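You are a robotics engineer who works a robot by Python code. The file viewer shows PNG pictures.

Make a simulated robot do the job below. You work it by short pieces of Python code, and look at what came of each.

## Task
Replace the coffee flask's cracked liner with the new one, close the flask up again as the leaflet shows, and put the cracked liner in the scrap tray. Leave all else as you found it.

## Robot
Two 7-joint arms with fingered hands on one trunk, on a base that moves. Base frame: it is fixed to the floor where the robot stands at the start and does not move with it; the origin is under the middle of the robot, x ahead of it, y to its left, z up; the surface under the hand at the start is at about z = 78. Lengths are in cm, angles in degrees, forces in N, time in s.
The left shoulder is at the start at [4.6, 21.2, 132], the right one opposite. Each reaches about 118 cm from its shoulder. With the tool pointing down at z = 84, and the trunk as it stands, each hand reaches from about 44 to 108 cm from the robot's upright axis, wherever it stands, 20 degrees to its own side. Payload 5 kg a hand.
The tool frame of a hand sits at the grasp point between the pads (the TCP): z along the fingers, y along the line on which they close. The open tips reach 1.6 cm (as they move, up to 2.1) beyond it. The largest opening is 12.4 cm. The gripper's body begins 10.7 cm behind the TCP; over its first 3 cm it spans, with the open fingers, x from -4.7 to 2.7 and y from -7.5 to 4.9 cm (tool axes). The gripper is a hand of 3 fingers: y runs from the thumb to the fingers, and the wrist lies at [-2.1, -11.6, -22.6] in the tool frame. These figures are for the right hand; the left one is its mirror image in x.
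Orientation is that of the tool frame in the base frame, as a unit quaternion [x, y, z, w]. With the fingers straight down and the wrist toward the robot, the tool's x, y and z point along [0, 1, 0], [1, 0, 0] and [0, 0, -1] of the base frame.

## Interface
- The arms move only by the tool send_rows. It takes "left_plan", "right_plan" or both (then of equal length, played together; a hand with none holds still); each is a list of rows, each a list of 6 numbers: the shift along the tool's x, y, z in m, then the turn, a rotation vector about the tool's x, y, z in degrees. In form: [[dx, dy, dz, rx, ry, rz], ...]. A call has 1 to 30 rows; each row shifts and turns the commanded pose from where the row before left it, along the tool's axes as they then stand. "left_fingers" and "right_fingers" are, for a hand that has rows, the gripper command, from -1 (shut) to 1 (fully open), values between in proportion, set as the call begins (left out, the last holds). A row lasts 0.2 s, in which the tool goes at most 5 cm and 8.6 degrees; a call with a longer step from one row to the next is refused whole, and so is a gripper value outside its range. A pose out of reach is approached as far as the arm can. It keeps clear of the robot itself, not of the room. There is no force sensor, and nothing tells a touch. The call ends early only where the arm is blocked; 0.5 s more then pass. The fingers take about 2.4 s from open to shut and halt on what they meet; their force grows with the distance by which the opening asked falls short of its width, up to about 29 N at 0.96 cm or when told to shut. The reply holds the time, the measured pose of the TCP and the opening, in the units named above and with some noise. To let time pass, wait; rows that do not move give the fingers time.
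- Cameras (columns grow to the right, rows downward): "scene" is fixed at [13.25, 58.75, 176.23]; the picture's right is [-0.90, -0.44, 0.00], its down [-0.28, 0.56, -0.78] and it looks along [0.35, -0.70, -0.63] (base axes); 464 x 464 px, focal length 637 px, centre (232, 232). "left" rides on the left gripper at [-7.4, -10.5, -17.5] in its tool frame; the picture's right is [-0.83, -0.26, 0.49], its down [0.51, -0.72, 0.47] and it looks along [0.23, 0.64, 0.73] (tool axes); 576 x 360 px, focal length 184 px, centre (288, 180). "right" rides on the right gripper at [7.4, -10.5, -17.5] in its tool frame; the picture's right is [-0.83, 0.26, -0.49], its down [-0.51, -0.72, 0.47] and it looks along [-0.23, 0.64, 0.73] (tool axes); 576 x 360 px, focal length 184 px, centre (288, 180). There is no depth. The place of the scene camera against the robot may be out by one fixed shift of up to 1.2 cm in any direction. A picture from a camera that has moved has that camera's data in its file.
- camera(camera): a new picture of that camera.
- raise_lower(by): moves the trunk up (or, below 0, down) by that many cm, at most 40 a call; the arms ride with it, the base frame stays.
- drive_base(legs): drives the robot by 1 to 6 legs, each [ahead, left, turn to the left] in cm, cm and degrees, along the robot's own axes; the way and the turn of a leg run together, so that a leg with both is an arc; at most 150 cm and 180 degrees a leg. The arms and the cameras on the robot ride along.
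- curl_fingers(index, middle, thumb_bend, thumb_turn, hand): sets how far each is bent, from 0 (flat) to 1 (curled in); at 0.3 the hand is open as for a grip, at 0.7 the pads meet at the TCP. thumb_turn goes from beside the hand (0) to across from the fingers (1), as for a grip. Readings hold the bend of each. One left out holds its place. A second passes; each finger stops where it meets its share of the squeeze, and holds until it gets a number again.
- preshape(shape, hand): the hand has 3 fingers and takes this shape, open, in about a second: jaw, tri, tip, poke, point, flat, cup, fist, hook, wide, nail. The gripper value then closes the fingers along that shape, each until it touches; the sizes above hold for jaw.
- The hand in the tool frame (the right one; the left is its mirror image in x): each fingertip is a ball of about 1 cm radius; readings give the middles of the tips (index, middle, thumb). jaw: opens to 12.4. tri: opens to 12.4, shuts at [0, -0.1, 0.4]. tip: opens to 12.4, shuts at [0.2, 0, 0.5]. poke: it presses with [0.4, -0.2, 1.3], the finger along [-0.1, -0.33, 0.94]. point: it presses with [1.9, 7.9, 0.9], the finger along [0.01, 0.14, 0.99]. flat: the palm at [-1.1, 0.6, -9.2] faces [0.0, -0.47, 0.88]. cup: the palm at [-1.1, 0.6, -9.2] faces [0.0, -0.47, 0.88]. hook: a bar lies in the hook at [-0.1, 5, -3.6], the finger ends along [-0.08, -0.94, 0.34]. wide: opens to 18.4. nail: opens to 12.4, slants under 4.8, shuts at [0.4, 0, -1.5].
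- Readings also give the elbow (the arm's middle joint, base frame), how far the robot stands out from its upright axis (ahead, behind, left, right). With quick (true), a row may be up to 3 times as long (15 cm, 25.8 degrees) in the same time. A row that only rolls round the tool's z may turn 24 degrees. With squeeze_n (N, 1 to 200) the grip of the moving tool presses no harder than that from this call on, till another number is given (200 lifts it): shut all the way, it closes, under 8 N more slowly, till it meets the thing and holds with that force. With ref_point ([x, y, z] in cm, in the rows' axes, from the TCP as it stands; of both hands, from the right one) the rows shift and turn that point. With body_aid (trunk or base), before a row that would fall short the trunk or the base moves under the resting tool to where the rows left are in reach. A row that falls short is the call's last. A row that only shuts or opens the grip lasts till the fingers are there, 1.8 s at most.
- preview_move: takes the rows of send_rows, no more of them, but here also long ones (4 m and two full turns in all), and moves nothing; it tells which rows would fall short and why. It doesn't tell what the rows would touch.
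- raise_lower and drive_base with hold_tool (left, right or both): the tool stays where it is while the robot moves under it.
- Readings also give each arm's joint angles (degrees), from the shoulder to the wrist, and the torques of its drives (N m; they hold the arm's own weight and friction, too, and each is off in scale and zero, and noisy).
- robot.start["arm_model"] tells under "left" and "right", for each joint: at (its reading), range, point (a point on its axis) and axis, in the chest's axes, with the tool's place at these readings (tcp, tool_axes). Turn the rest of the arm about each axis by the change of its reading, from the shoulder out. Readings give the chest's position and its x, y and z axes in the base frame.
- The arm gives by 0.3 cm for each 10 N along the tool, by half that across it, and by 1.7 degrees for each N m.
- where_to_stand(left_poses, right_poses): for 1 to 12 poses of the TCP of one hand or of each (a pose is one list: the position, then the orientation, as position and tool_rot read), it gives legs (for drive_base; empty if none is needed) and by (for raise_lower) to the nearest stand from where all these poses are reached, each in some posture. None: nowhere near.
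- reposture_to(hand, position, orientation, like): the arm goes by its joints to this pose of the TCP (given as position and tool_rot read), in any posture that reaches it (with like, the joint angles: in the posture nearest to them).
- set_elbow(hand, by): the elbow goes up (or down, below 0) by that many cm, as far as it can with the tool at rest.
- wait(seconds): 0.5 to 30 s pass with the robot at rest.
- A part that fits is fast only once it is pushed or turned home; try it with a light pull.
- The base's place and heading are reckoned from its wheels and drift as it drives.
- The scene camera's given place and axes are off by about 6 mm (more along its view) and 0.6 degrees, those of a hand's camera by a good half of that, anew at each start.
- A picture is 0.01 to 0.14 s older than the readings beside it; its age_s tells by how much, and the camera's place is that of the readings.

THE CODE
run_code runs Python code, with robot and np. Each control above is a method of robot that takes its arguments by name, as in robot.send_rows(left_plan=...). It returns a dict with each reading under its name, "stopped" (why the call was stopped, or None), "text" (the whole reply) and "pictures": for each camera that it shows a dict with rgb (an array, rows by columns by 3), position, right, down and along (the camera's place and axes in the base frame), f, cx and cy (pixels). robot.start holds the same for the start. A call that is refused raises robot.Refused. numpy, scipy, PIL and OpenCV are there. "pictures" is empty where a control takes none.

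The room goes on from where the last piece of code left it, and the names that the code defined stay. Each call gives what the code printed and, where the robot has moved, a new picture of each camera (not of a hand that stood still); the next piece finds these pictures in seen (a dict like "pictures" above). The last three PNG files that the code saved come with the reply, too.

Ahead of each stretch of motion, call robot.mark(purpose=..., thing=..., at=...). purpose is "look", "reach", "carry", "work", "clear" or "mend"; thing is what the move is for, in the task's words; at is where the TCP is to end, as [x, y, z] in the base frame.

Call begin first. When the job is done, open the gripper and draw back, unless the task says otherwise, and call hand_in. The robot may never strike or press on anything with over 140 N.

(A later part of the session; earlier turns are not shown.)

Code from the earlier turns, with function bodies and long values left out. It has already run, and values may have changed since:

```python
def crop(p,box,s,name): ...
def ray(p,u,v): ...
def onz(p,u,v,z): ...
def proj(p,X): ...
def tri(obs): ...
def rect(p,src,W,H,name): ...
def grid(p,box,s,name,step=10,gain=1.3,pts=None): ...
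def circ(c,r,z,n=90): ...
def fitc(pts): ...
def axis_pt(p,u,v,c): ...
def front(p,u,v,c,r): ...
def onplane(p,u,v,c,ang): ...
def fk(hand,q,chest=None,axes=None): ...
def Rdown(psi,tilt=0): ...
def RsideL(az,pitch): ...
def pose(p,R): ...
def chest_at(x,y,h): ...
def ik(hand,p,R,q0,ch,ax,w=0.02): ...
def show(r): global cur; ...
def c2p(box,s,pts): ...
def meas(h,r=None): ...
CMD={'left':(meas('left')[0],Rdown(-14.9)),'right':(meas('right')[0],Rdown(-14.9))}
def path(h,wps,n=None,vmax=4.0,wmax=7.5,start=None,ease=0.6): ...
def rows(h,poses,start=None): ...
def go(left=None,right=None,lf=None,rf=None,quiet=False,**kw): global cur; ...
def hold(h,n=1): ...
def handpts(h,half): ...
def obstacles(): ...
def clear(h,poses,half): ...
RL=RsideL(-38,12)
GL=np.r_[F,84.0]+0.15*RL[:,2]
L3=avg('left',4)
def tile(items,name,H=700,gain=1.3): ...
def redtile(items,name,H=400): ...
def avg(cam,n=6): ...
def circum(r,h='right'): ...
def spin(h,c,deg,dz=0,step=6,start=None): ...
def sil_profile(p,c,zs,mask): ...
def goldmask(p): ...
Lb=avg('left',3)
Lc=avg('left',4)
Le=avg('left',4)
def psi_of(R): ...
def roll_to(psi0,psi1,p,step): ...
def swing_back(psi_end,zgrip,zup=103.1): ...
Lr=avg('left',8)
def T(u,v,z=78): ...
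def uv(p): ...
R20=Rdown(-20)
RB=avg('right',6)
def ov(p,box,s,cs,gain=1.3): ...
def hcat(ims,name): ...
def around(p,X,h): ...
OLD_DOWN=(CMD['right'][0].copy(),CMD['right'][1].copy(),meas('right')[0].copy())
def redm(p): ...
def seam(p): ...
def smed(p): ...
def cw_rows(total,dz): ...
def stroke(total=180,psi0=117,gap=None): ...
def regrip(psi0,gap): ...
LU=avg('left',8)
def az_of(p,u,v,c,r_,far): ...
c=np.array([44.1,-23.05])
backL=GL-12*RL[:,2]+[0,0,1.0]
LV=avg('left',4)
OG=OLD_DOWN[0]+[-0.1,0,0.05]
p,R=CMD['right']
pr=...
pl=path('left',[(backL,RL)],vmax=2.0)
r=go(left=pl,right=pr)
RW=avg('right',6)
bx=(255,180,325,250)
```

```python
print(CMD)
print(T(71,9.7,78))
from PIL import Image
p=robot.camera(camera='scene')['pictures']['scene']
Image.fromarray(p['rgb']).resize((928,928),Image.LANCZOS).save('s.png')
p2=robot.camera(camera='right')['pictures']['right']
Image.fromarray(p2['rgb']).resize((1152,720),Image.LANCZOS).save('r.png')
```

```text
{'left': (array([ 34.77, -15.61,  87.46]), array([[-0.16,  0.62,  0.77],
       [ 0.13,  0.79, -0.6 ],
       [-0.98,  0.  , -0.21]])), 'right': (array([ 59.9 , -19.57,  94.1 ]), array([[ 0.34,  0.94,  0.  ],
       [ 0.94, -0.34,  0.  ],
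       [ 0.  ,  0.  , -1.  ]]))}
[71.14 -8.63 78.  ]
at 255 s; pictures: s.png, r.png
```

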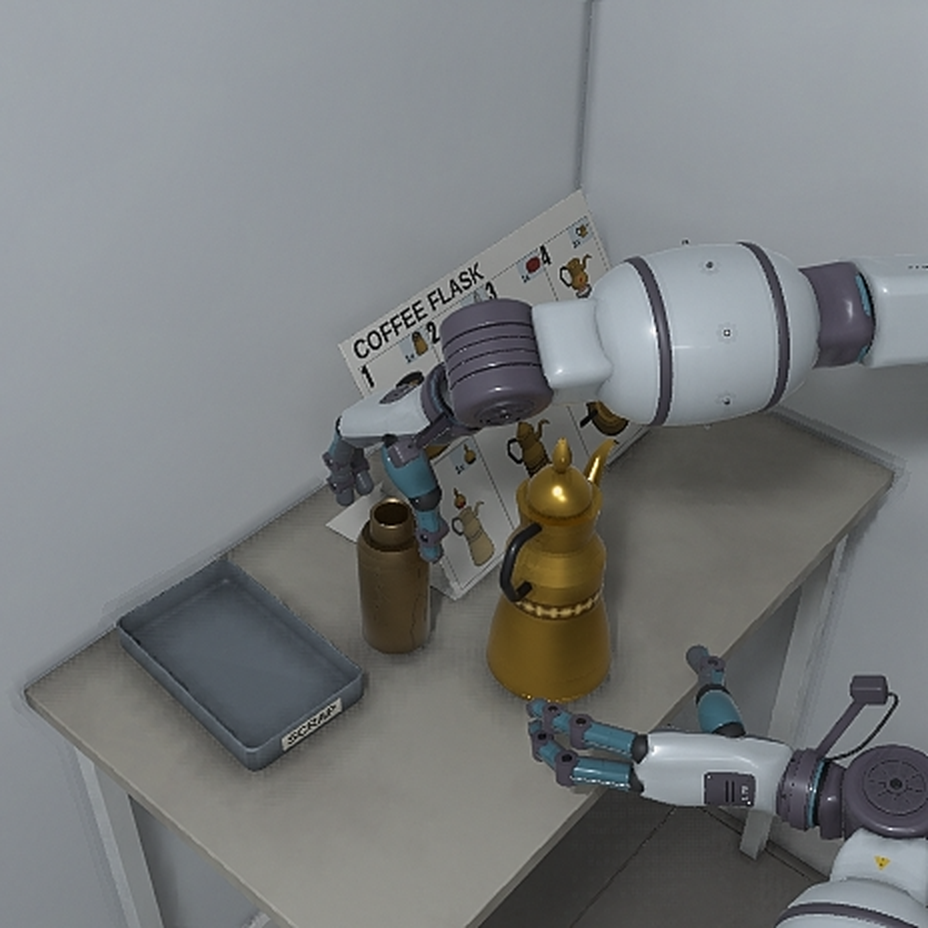

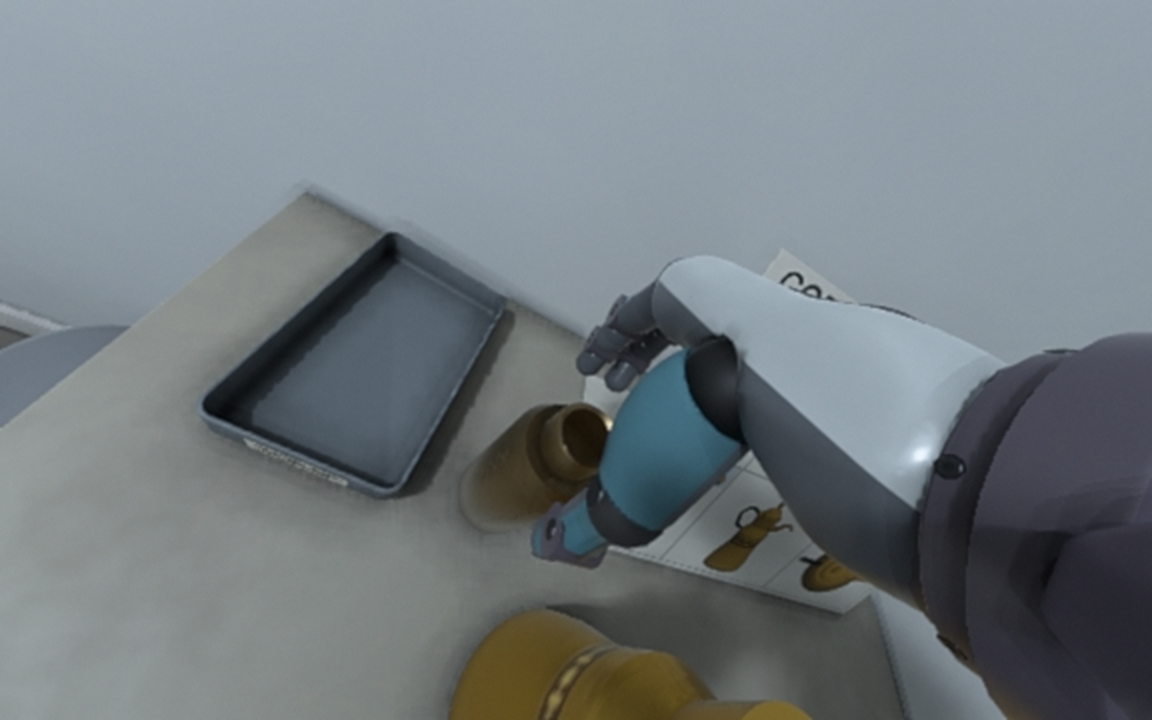

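```python
ps=avg('scene',4); pr=avg('right',4)
for px in [(118,624),(222,558),(366,672),(252,757)]:
    print('scene',onz(ps,px[0]/2,px[1]/2,81),uv(onz(ps,px[0]/2,px[1]/2,81)))
for px in [(198,408),(392,230),(510,298),(395,494)]:
    print('right',onz(pr,px[0]/2,px[1]/2,81),uv(onz(pr,px[0]/2,px[1]/2,81)))
TG=T(69,9.7,94.3)
OG=CMD['right'][0].copy()
pl=path('right',[(OG+[0,0,2.5],None),(OG+[0.6,0.8,5.0],None),((OG+TG)/2+[0,0,5.8],None),(TG+[-0.6,-0.8,4.5],None),(TG+[0,0,1.2],None)],vmax=2.2)
print(len(pl)); print(np.array([p for p,R in pl]))
print(robot.preview_move(right_plan=rows('right',pl))['text'])
print(cur['text'])
```

```text
scene [85.73 -7.4  81.  ] [84.8 14.6 81. ]
scene [ 81.85 -20.35  81.  ] [84.33  1.08 81.  ]
scene [ 59.65 -13.05  81.  ] [61.01  2.51 81.  ]
scene [63.92  0.67 81.  ] [61.66 16.87 81.  ]
right [63.34  1.12 81.  ] [60.99 17.16 81.  ]
right [84.6  -6.05 81.  ] [83.36 15.61 81.  ]
right [ 80.57 -19.11  81.  ] [82.78  1.97 81.  ]
right [ 58.84 -11.45  81.  ] [59.82  3.85 81.  ]
12
[[ 59.9  -19.57  95.19]
 [ 59.9  -19.56  96.73]
 [ 60.32 -19.    98.81]
 [ 61.15 -17.95  99.46]
 [ 62.5  -16.32  99.81]
 [ 63.99 -14.53  99.98]
 [ 65.37 -12.85  99.95]
 [ 66.89 -11.03  99.67]
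 [ 68.16  -9.48  99.17]
 [ 68.81  -8.66  98.35]
 [ 69.12  -8.26  96.8 ]
 [ 69.2   -8.13  95.5 ]]
every row is in reach
right fingertips at the last pose, as now bent (base frame): [[74.7, -9.3, 95.1], [74.0, -11.7, 95.1], [63.7, -6.2, 95.3]]
time: 255.5
left_position: [34.59, -15.57, 87.55]
left_tool_rot: [0.252, 0.734, -0.205, 0.596]
left_width: 14.32
left_shape: wide
left_bend: [0.27, 0.26, 0.07, 0.99]
left_fingertips: [[-0.94, 8.13, -0.12], [1.57, 8.12, -0.13], [-0.01, -8.19, -0.29]]
left_joint angles: [33.6, 6.4, -68.6, 100.6, -63.4, -86.9, 162.3]
left_joint torques: [26.49, -8.88, 1.31, 6.47, -1.59, 0.16, -0.39]
left_elbow: [5.36, 32.97, 86.26]
right_position: [59.9, -19.7, 94.18]
right_tool_rot: [0.82, 0.572, -0.001, -0.001]
right_width: 9.22
right_shape: jaw
right_bend: [0.4, 0.4, 0.41, 0.99]
right_fingertips: [[0.84, 5.57, 0.52], [-1.64, 5.73, 0.49], [0.06, -5.8, 0.31]]
right_joint angles: [90.2, 37.2, -81.3, 89.9, 42.6, -68.9, 64.3]
right_joint torques: [44.31, 5.35, 20.65, 5.67, -1.14, 0.65, 0.34]
right_elbow: [11.05, -41.57, 119.67]
left joints allow a turn about the tool's z of: [360.0, -70.0]
right joints allow a turn about the tool's z of: [150.0, -150.0]
trunk travel left (down, up): [-50.6, 5.8]
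robot x, y, heading: [-18.09, 15.29, -14.9]
stands out: [93.7, 26.0, 30.8, 55.9]
chest position: [-15.64, 14.57, 132.58]
chest axes: [[0.9159, -0.242, -0.3202], [0.2554, 0.9668, 0.0], [0.3095, -0.0817, 0.9474]]
at 255 s; pictures: scene
```

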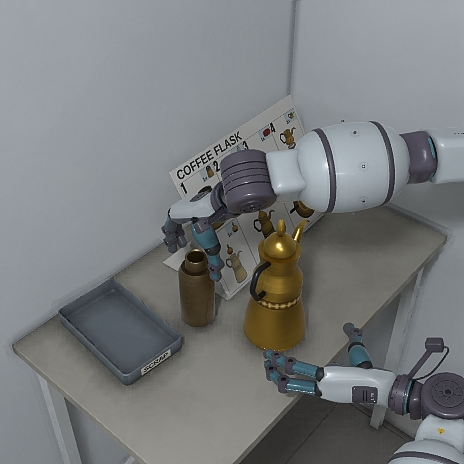

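```python
TG=T(70,9.5,94.3)
robot.mark(purpose='reach',thing='cracked liner',at=[float(x) for x in OG])
r=go(right=hold('right'),rf=-1,squeeze_n=13)
if 2.5<r['right_width']<3.8:
    robot.mark(purpose='carry',thing='cracked liner',at=[float(x) for x in TG])
    pl=path('right',[(OG+[0,0,2.5],None),(OG+[0.6,0.8,5.0],None),((OG+TG)/2+[0,0,5.8],None),(TG+[-0.6,-0.8,4.5],None),(TG+[0,0,1.0],None)],vmax=2.0)
    r=go(right=pl)
    a=avg('scene',4); b=avg('right',4)
    tile([(a,(40,200,260,420)),(b,(130,80,410,330))],'a.png')
```

```text
right at [ 59.9  -19.72  94.15] err [ 0.   -0.15  0.05] rot err [ 0.03  0.16 -0.2 ] w 3.45 t 258.2
   q [90.2, 37.2, -81.3, 89.9, 42.6, -68.8, 64.3] elbow [11.33, -41.46, 119.62] v -37.2 
   tq [44.99, 4.86, 20.76, 5.37, -1.11, 0.64, 0.29] tips [[0.81, 2.46, 0.54], [-1.61, 2.23, 0.48], [-0.01, -3.22, 0.29]]
right at [70.09 -8.61 95.3 ] err [-0.03 -0.04  0.  ] rot err [ 0.03  0.16 -0.2 ] w 3.25 t 261.4
   q [93.1, 19.3, -81.2, 71.1, 42.7, -69.3, 62.7] elbow [20.78, -29.74, 119.98] v -23.5 
   tq [51.61, 1.39, 20.05, 6.43, -1.33, 0.69, 0.36] tips [[0.84, 2.3, 0.41], [-1.53, 2.11, 0.49], [0.02, -3.11, 0.32]]
at 261 s; pictures: scene, right, a.png
```

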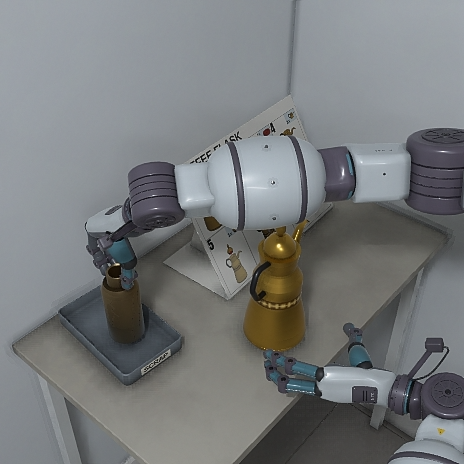

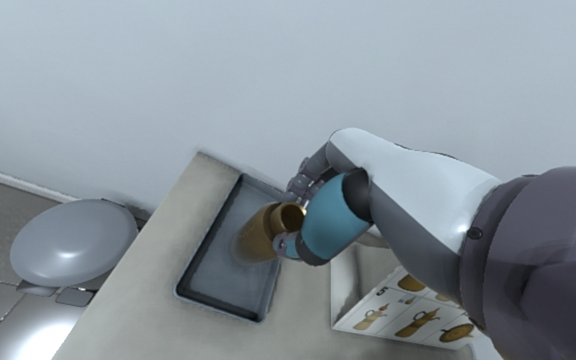

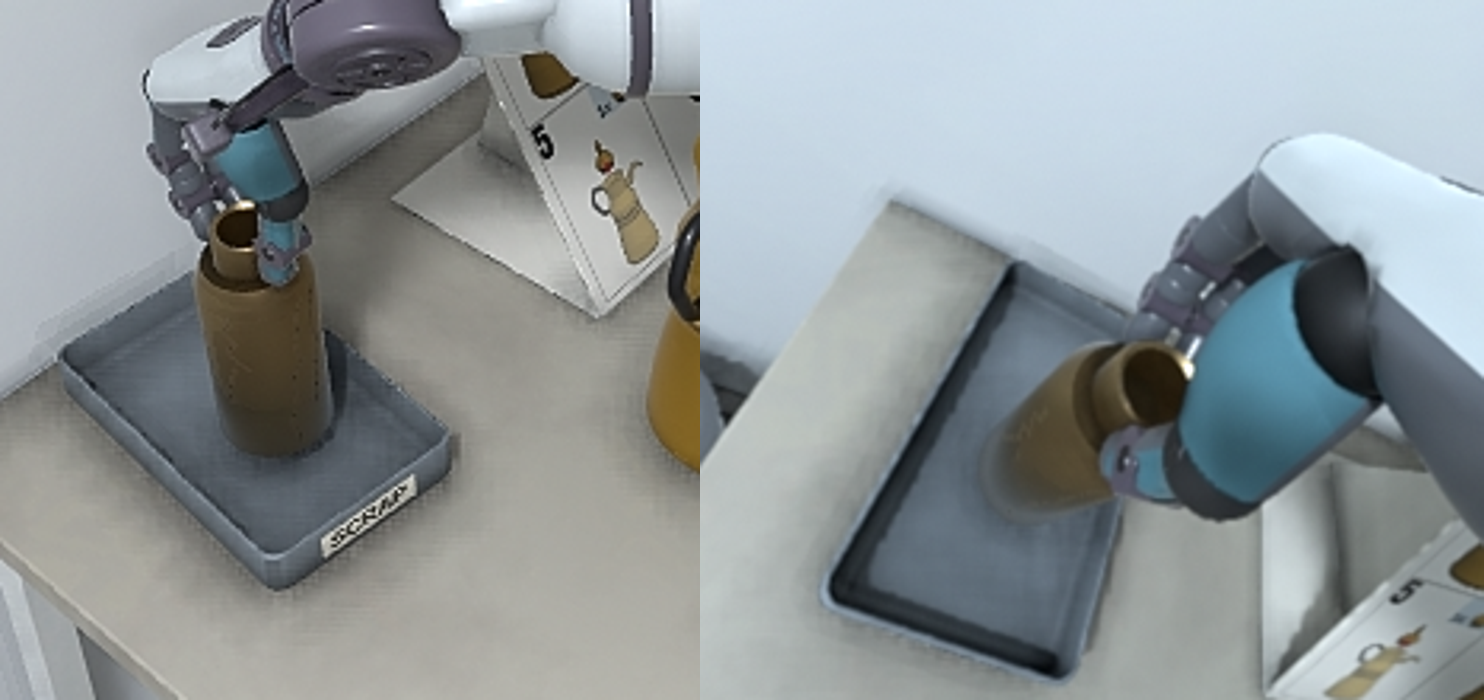

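```python
P=CMD['right'][0].copy()
r=go(right=[(P+[0,0,-0.5],R20),(P+[0,0,-0.9],R20),(P+[0,0,-1.15],R20)])
a2=avg('scene',4); b2=avg('right',4)
tile([(a,(80,240,180,370)),(a2,(80,240,180,370)),(b,(210,170,330,290)),(b2,(210,170,330,290))],'a.png',H=500)
print(np.mean([robot.camera(camera='right')['right_position'] for i in range(8)],0) if 'right_position' in robot.camera(camera='right') else '')
```

```text
right at [70.05 -8.81 94.57] err [-0.07 -0.24  0.42] rot err [ 0.   0.  -0.2] w 3.25 t 262.2
   q [92.5, 19.1, -81.2, 70.5, 42.2, -68.7, 62.7] elbow [20.74, -29.59, 119.47] v -23.4 
   tq [47.56, 0.13, 16.68, 5.63, -0.67, 0.43, 0.27] tips [[0.84, 2.3, 0.41], [-1.53, 2.11, 0.49], [0.02, -3.11, 0.32]]
at 262 s; pictures: scene, right, a.png
```

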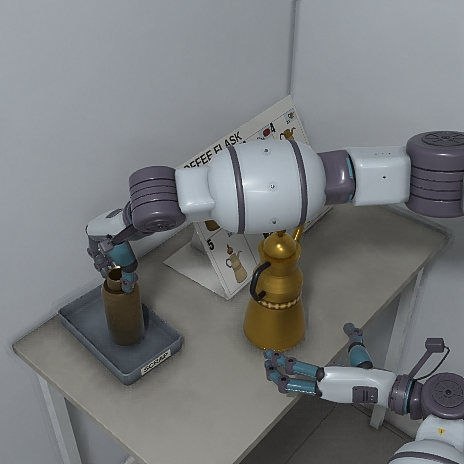

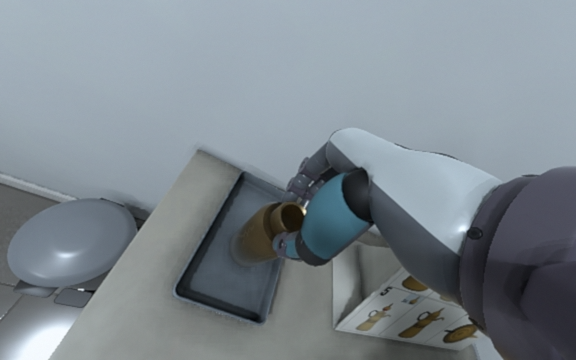

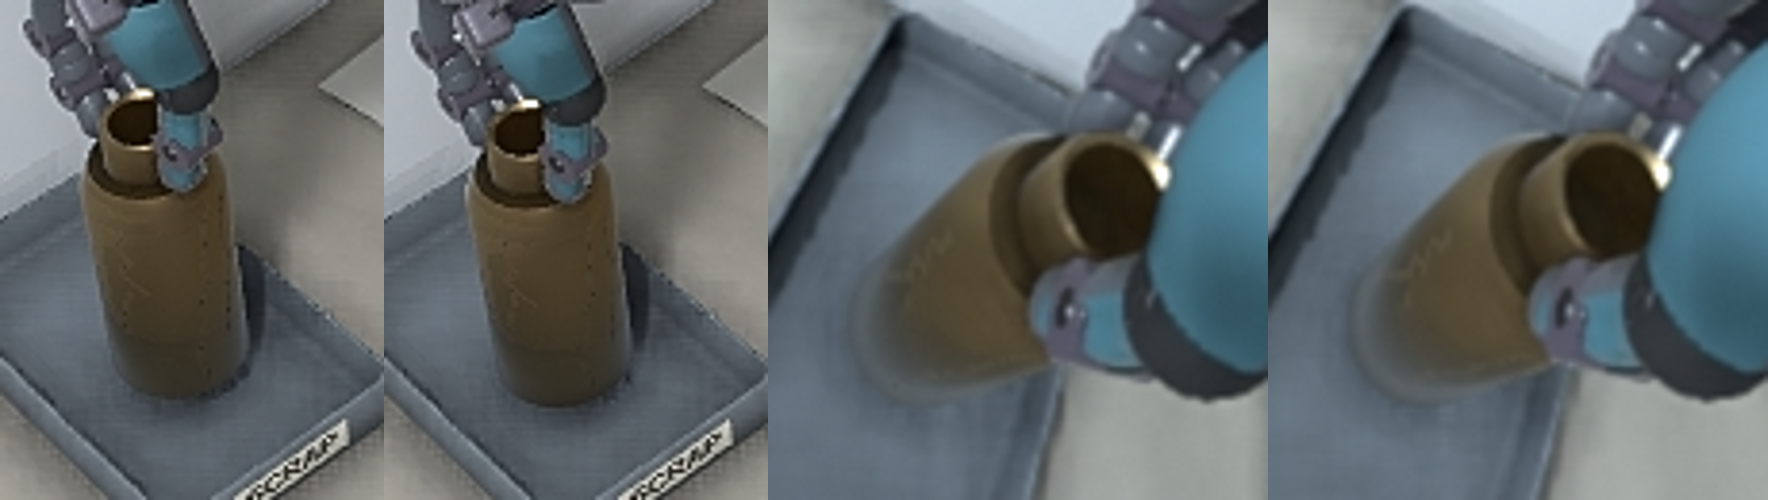

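```python
P=CMD['right'][0].copy(); PL,RLc=CMD['left']
ER=T(60,7,109); EL=PL+np.array([-4.5,5.5,3.0])
pr_=path('right',[(P+[0,0,3.5],None),(P+[-1.0,0.2,8],None),(ER,None)],vmax=3.0)
pl_=path('left',[(EL,None)],n=len(pr_))
print(robot.preview_move(left_plan=rows('left',pl_),right_plan=rows('right',pr_))['text'])
robot.mark(purpose='clear',thing='cracked liner',at=[float(x) for x in ER])
r=go(right=hold('right'),rf=0.15)
if r['right_width']>6:
    r=go(left=pl_,right=pr_)
a=avg('scene',6); b=avg('right',6); c=avg('left',6)
tile([(a,(30,90,350,410))],'a.png',H=960,gain=1.25)
tile([(b,(100,60,500,360)),(c,(100,30,500,330))],'b.png',H=650,gain=1.25)
```

```text
every row is in reach
left fingertips at the last pose, as now bent (base frame): [[35.2, -3.8, 91.4], [34.8, -3.5, 88.9], [24.9, -16.4, 90.6]]
right fingertips at the last pose, as now bent (base frame): [[62.3, -8.4, 108.6], [61.2, -10.6, 108.6], [56.9, -7.4, 108.8]]
right at [70.1  -8.65 94.14] err [-0.02 -0.08 -0.01] rot err [ 0.03  0.16 -0.2 ] w 7.23 t 264.1
   q [92.3, 19.1, -81.3, 70.6, 42.0, -68.6, 62.9] elbow [20.84, -29.9, 119.46] v -23.6 
   tq [49.89, 1.51, 18.93, 6.36, -1.09, 0.59, 0.15] tips [[0.83, 4.52, 0.51], [-1.54, 4.62, 0.45], [0.07, -4.77, 0.36]]
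left at [ 30.21 -10.17  90.51] err [-0.06 -0.06  0.05] rot err [-0.14 -0.1  -0.08] w 14.32 t 266.1
   q [29.5, 11.8, -70.0, 112.0, -65.6, -90.3, 158.4] elbow [2.92, 38.25, 85.48] v 37.7 
   tq [23.55, -6.74, 1.46, 7.14, -1.72, 0.16, -0.45] tips [[-0.94, 8.13, -0.12], [1.57, 8.12, -0.13], [-0.01, -8.19, -0.29]]
right at [ 59.75  -8.59 108.91] err [-0.06 -0.14 -0.09] rot err [-0.09 -0.07 -0.2 ] w 7.17 t 266.1
   q [99.4, 29.9, -78.1, 95.2, 48.1, -84.2, 68.8] elbow [16.93, -37.3, 125.76] v -31.8 
   tq [46.43, 1.69, 21.83, 4.0, -1.25, 0.38, 0.25] tips [[0.83, 4.52, 0.51], [-1.52, 4.47, 0.53], [0.07, -4.77, 0.36]]
at 266 s; pictures: scene, right, left, a.png, b.png
```

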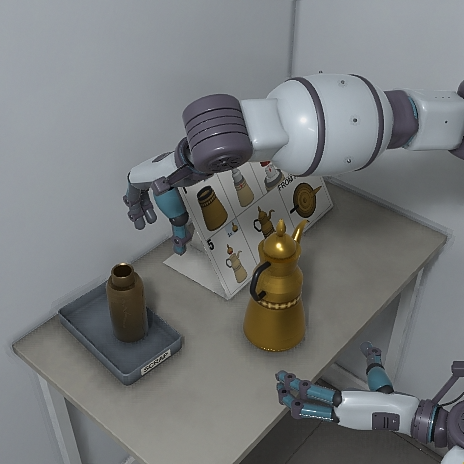

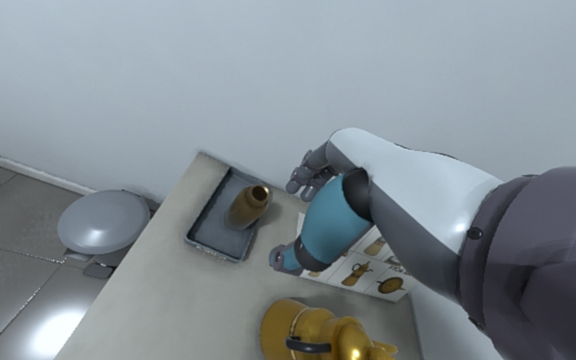

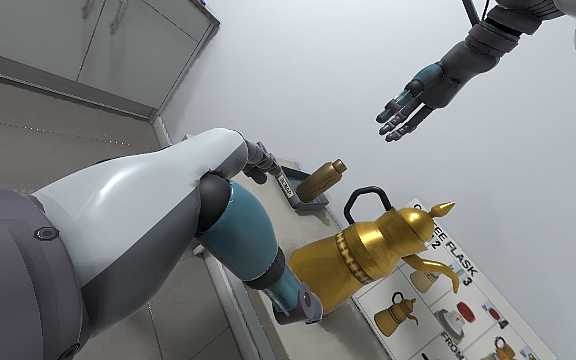

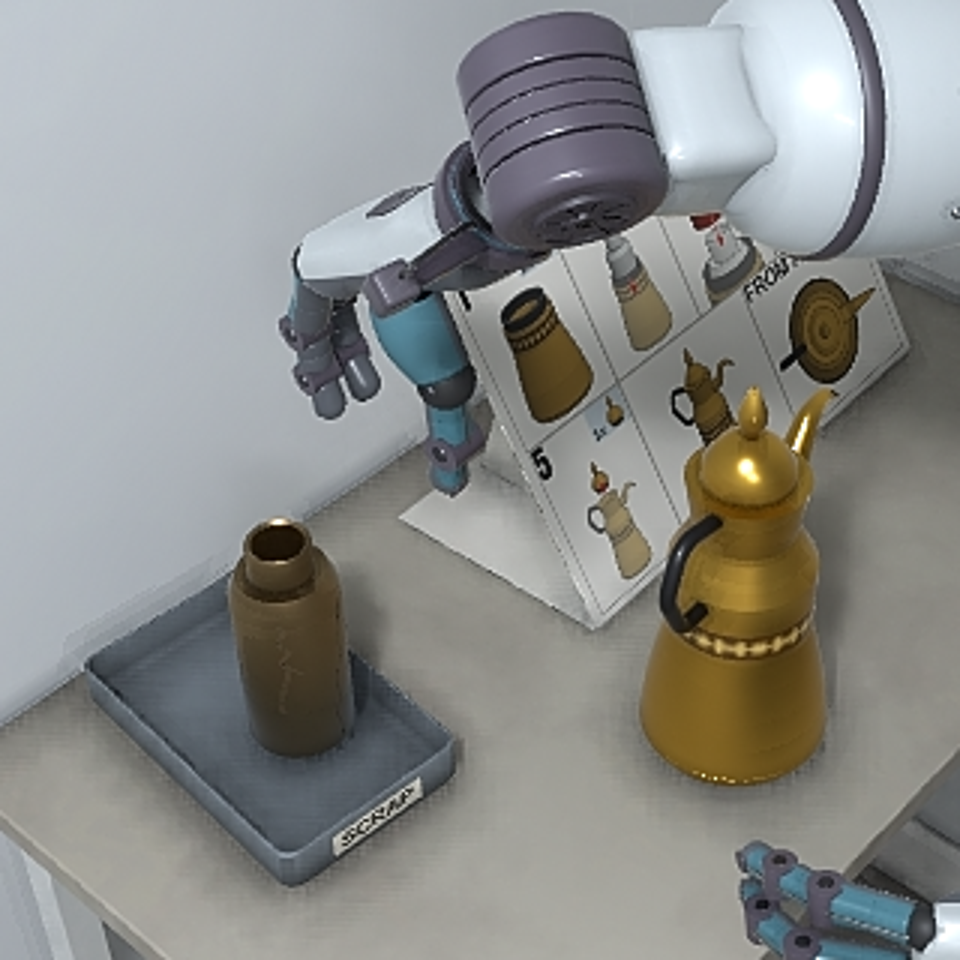

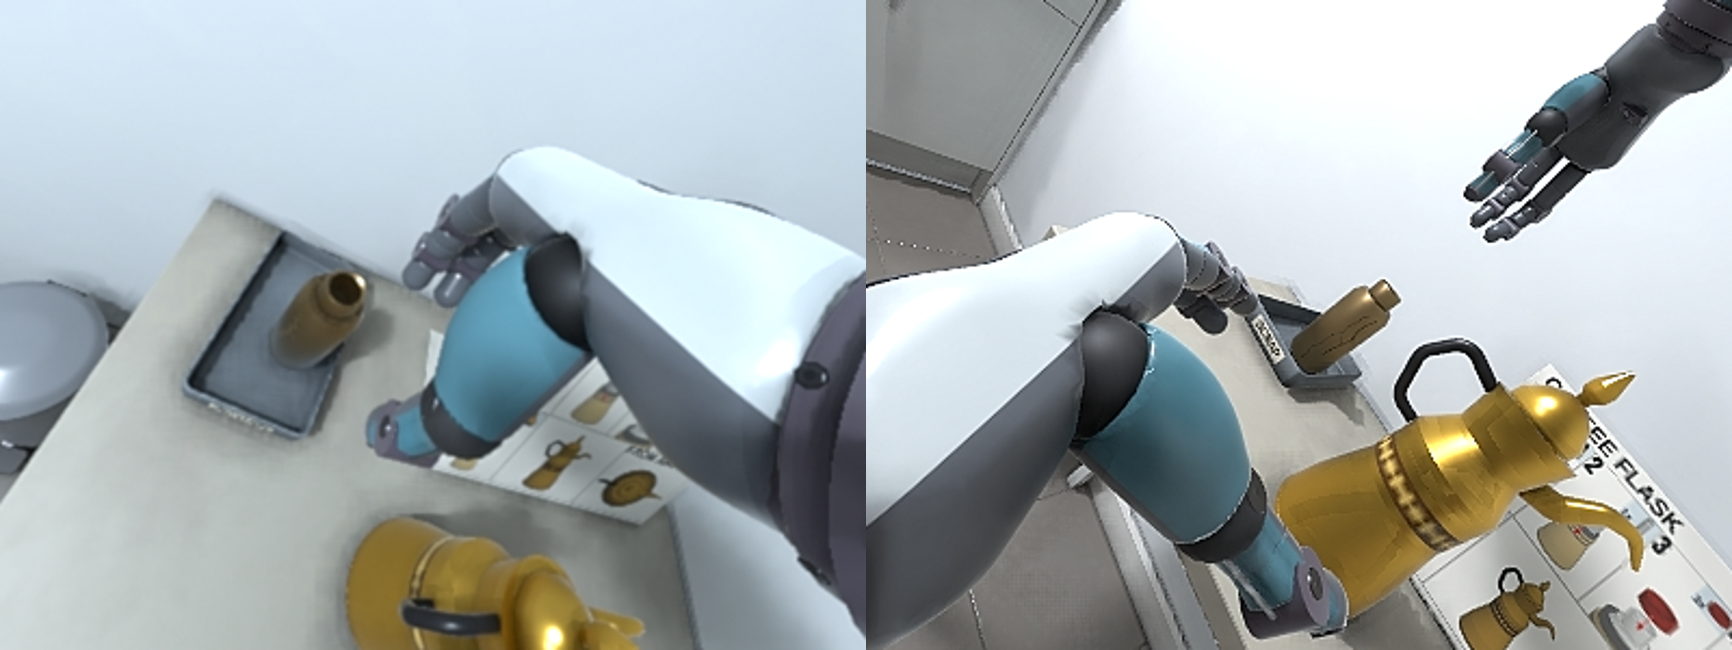

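```python
s0=robot.start['pictures']['scene']
tile([(s0,(0,80,464,464)),(a,(0,80,464,464))],'a.png',H=760,gain=1.2)
tile([(s0,(230,205,330,365)),(a,(230,205,330,365))],'b.png',H=900,gain=1.3)
```

```text
at 266 s; pictures: a.png, b.png
```

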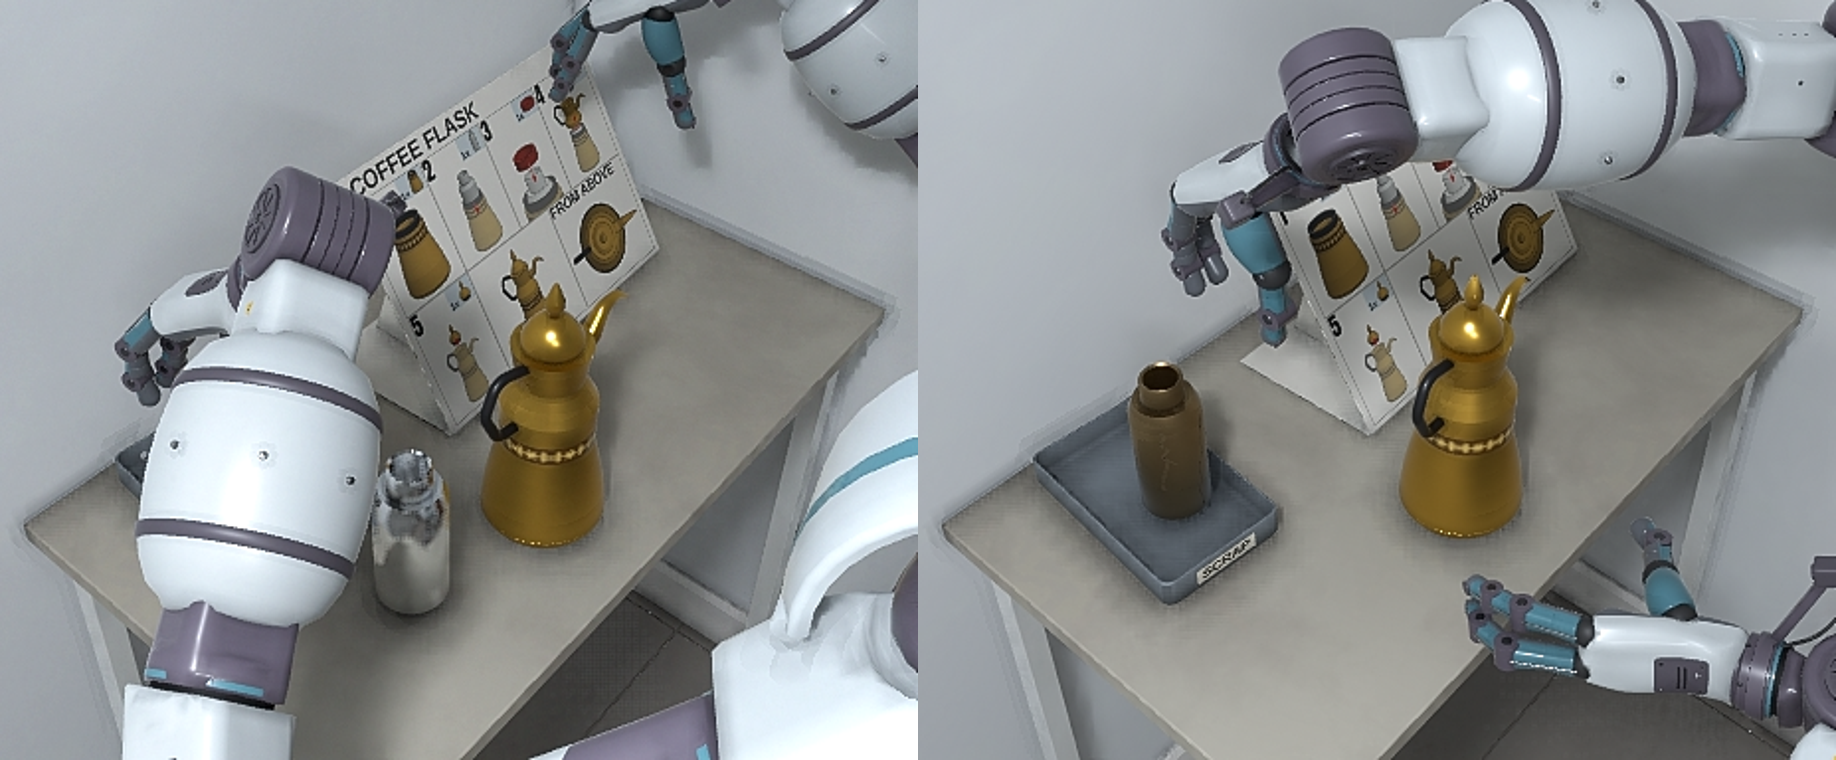

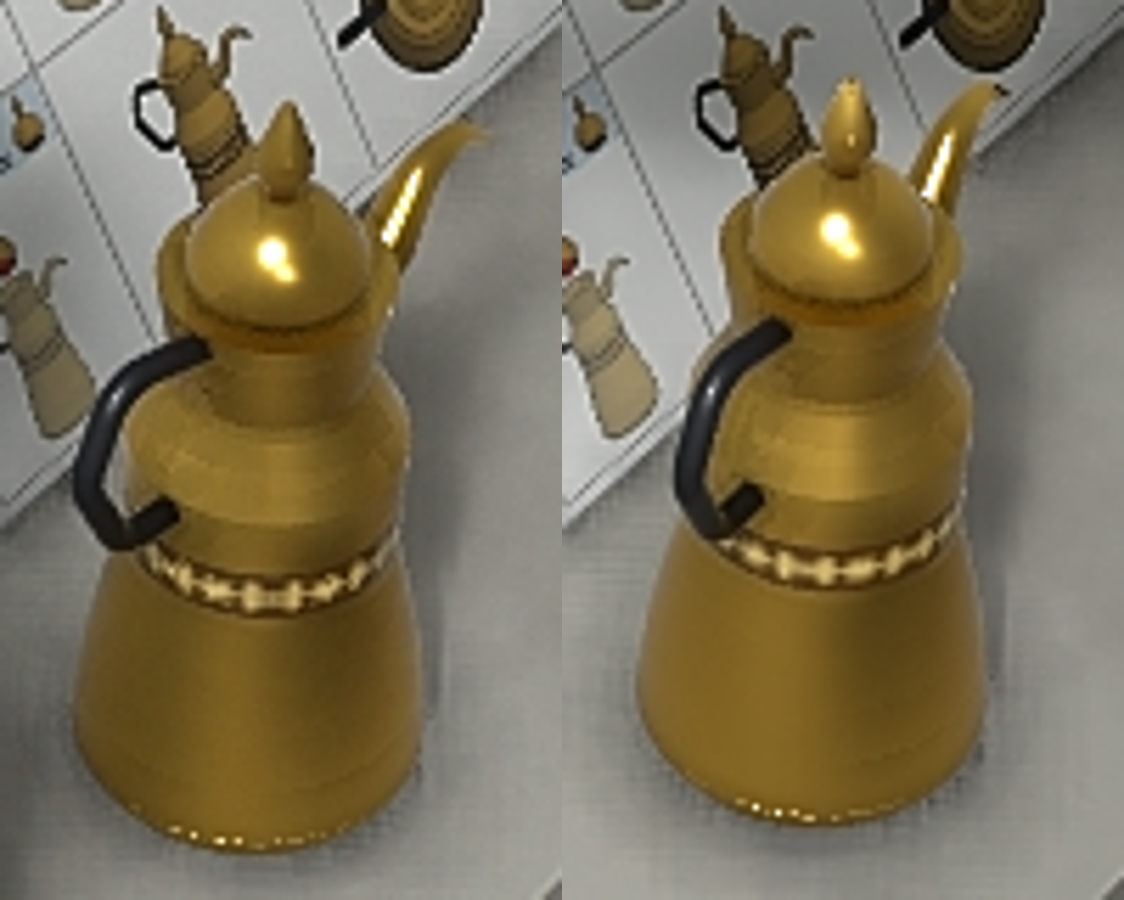

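Request:
hand_in()

```text
Handed in.
```

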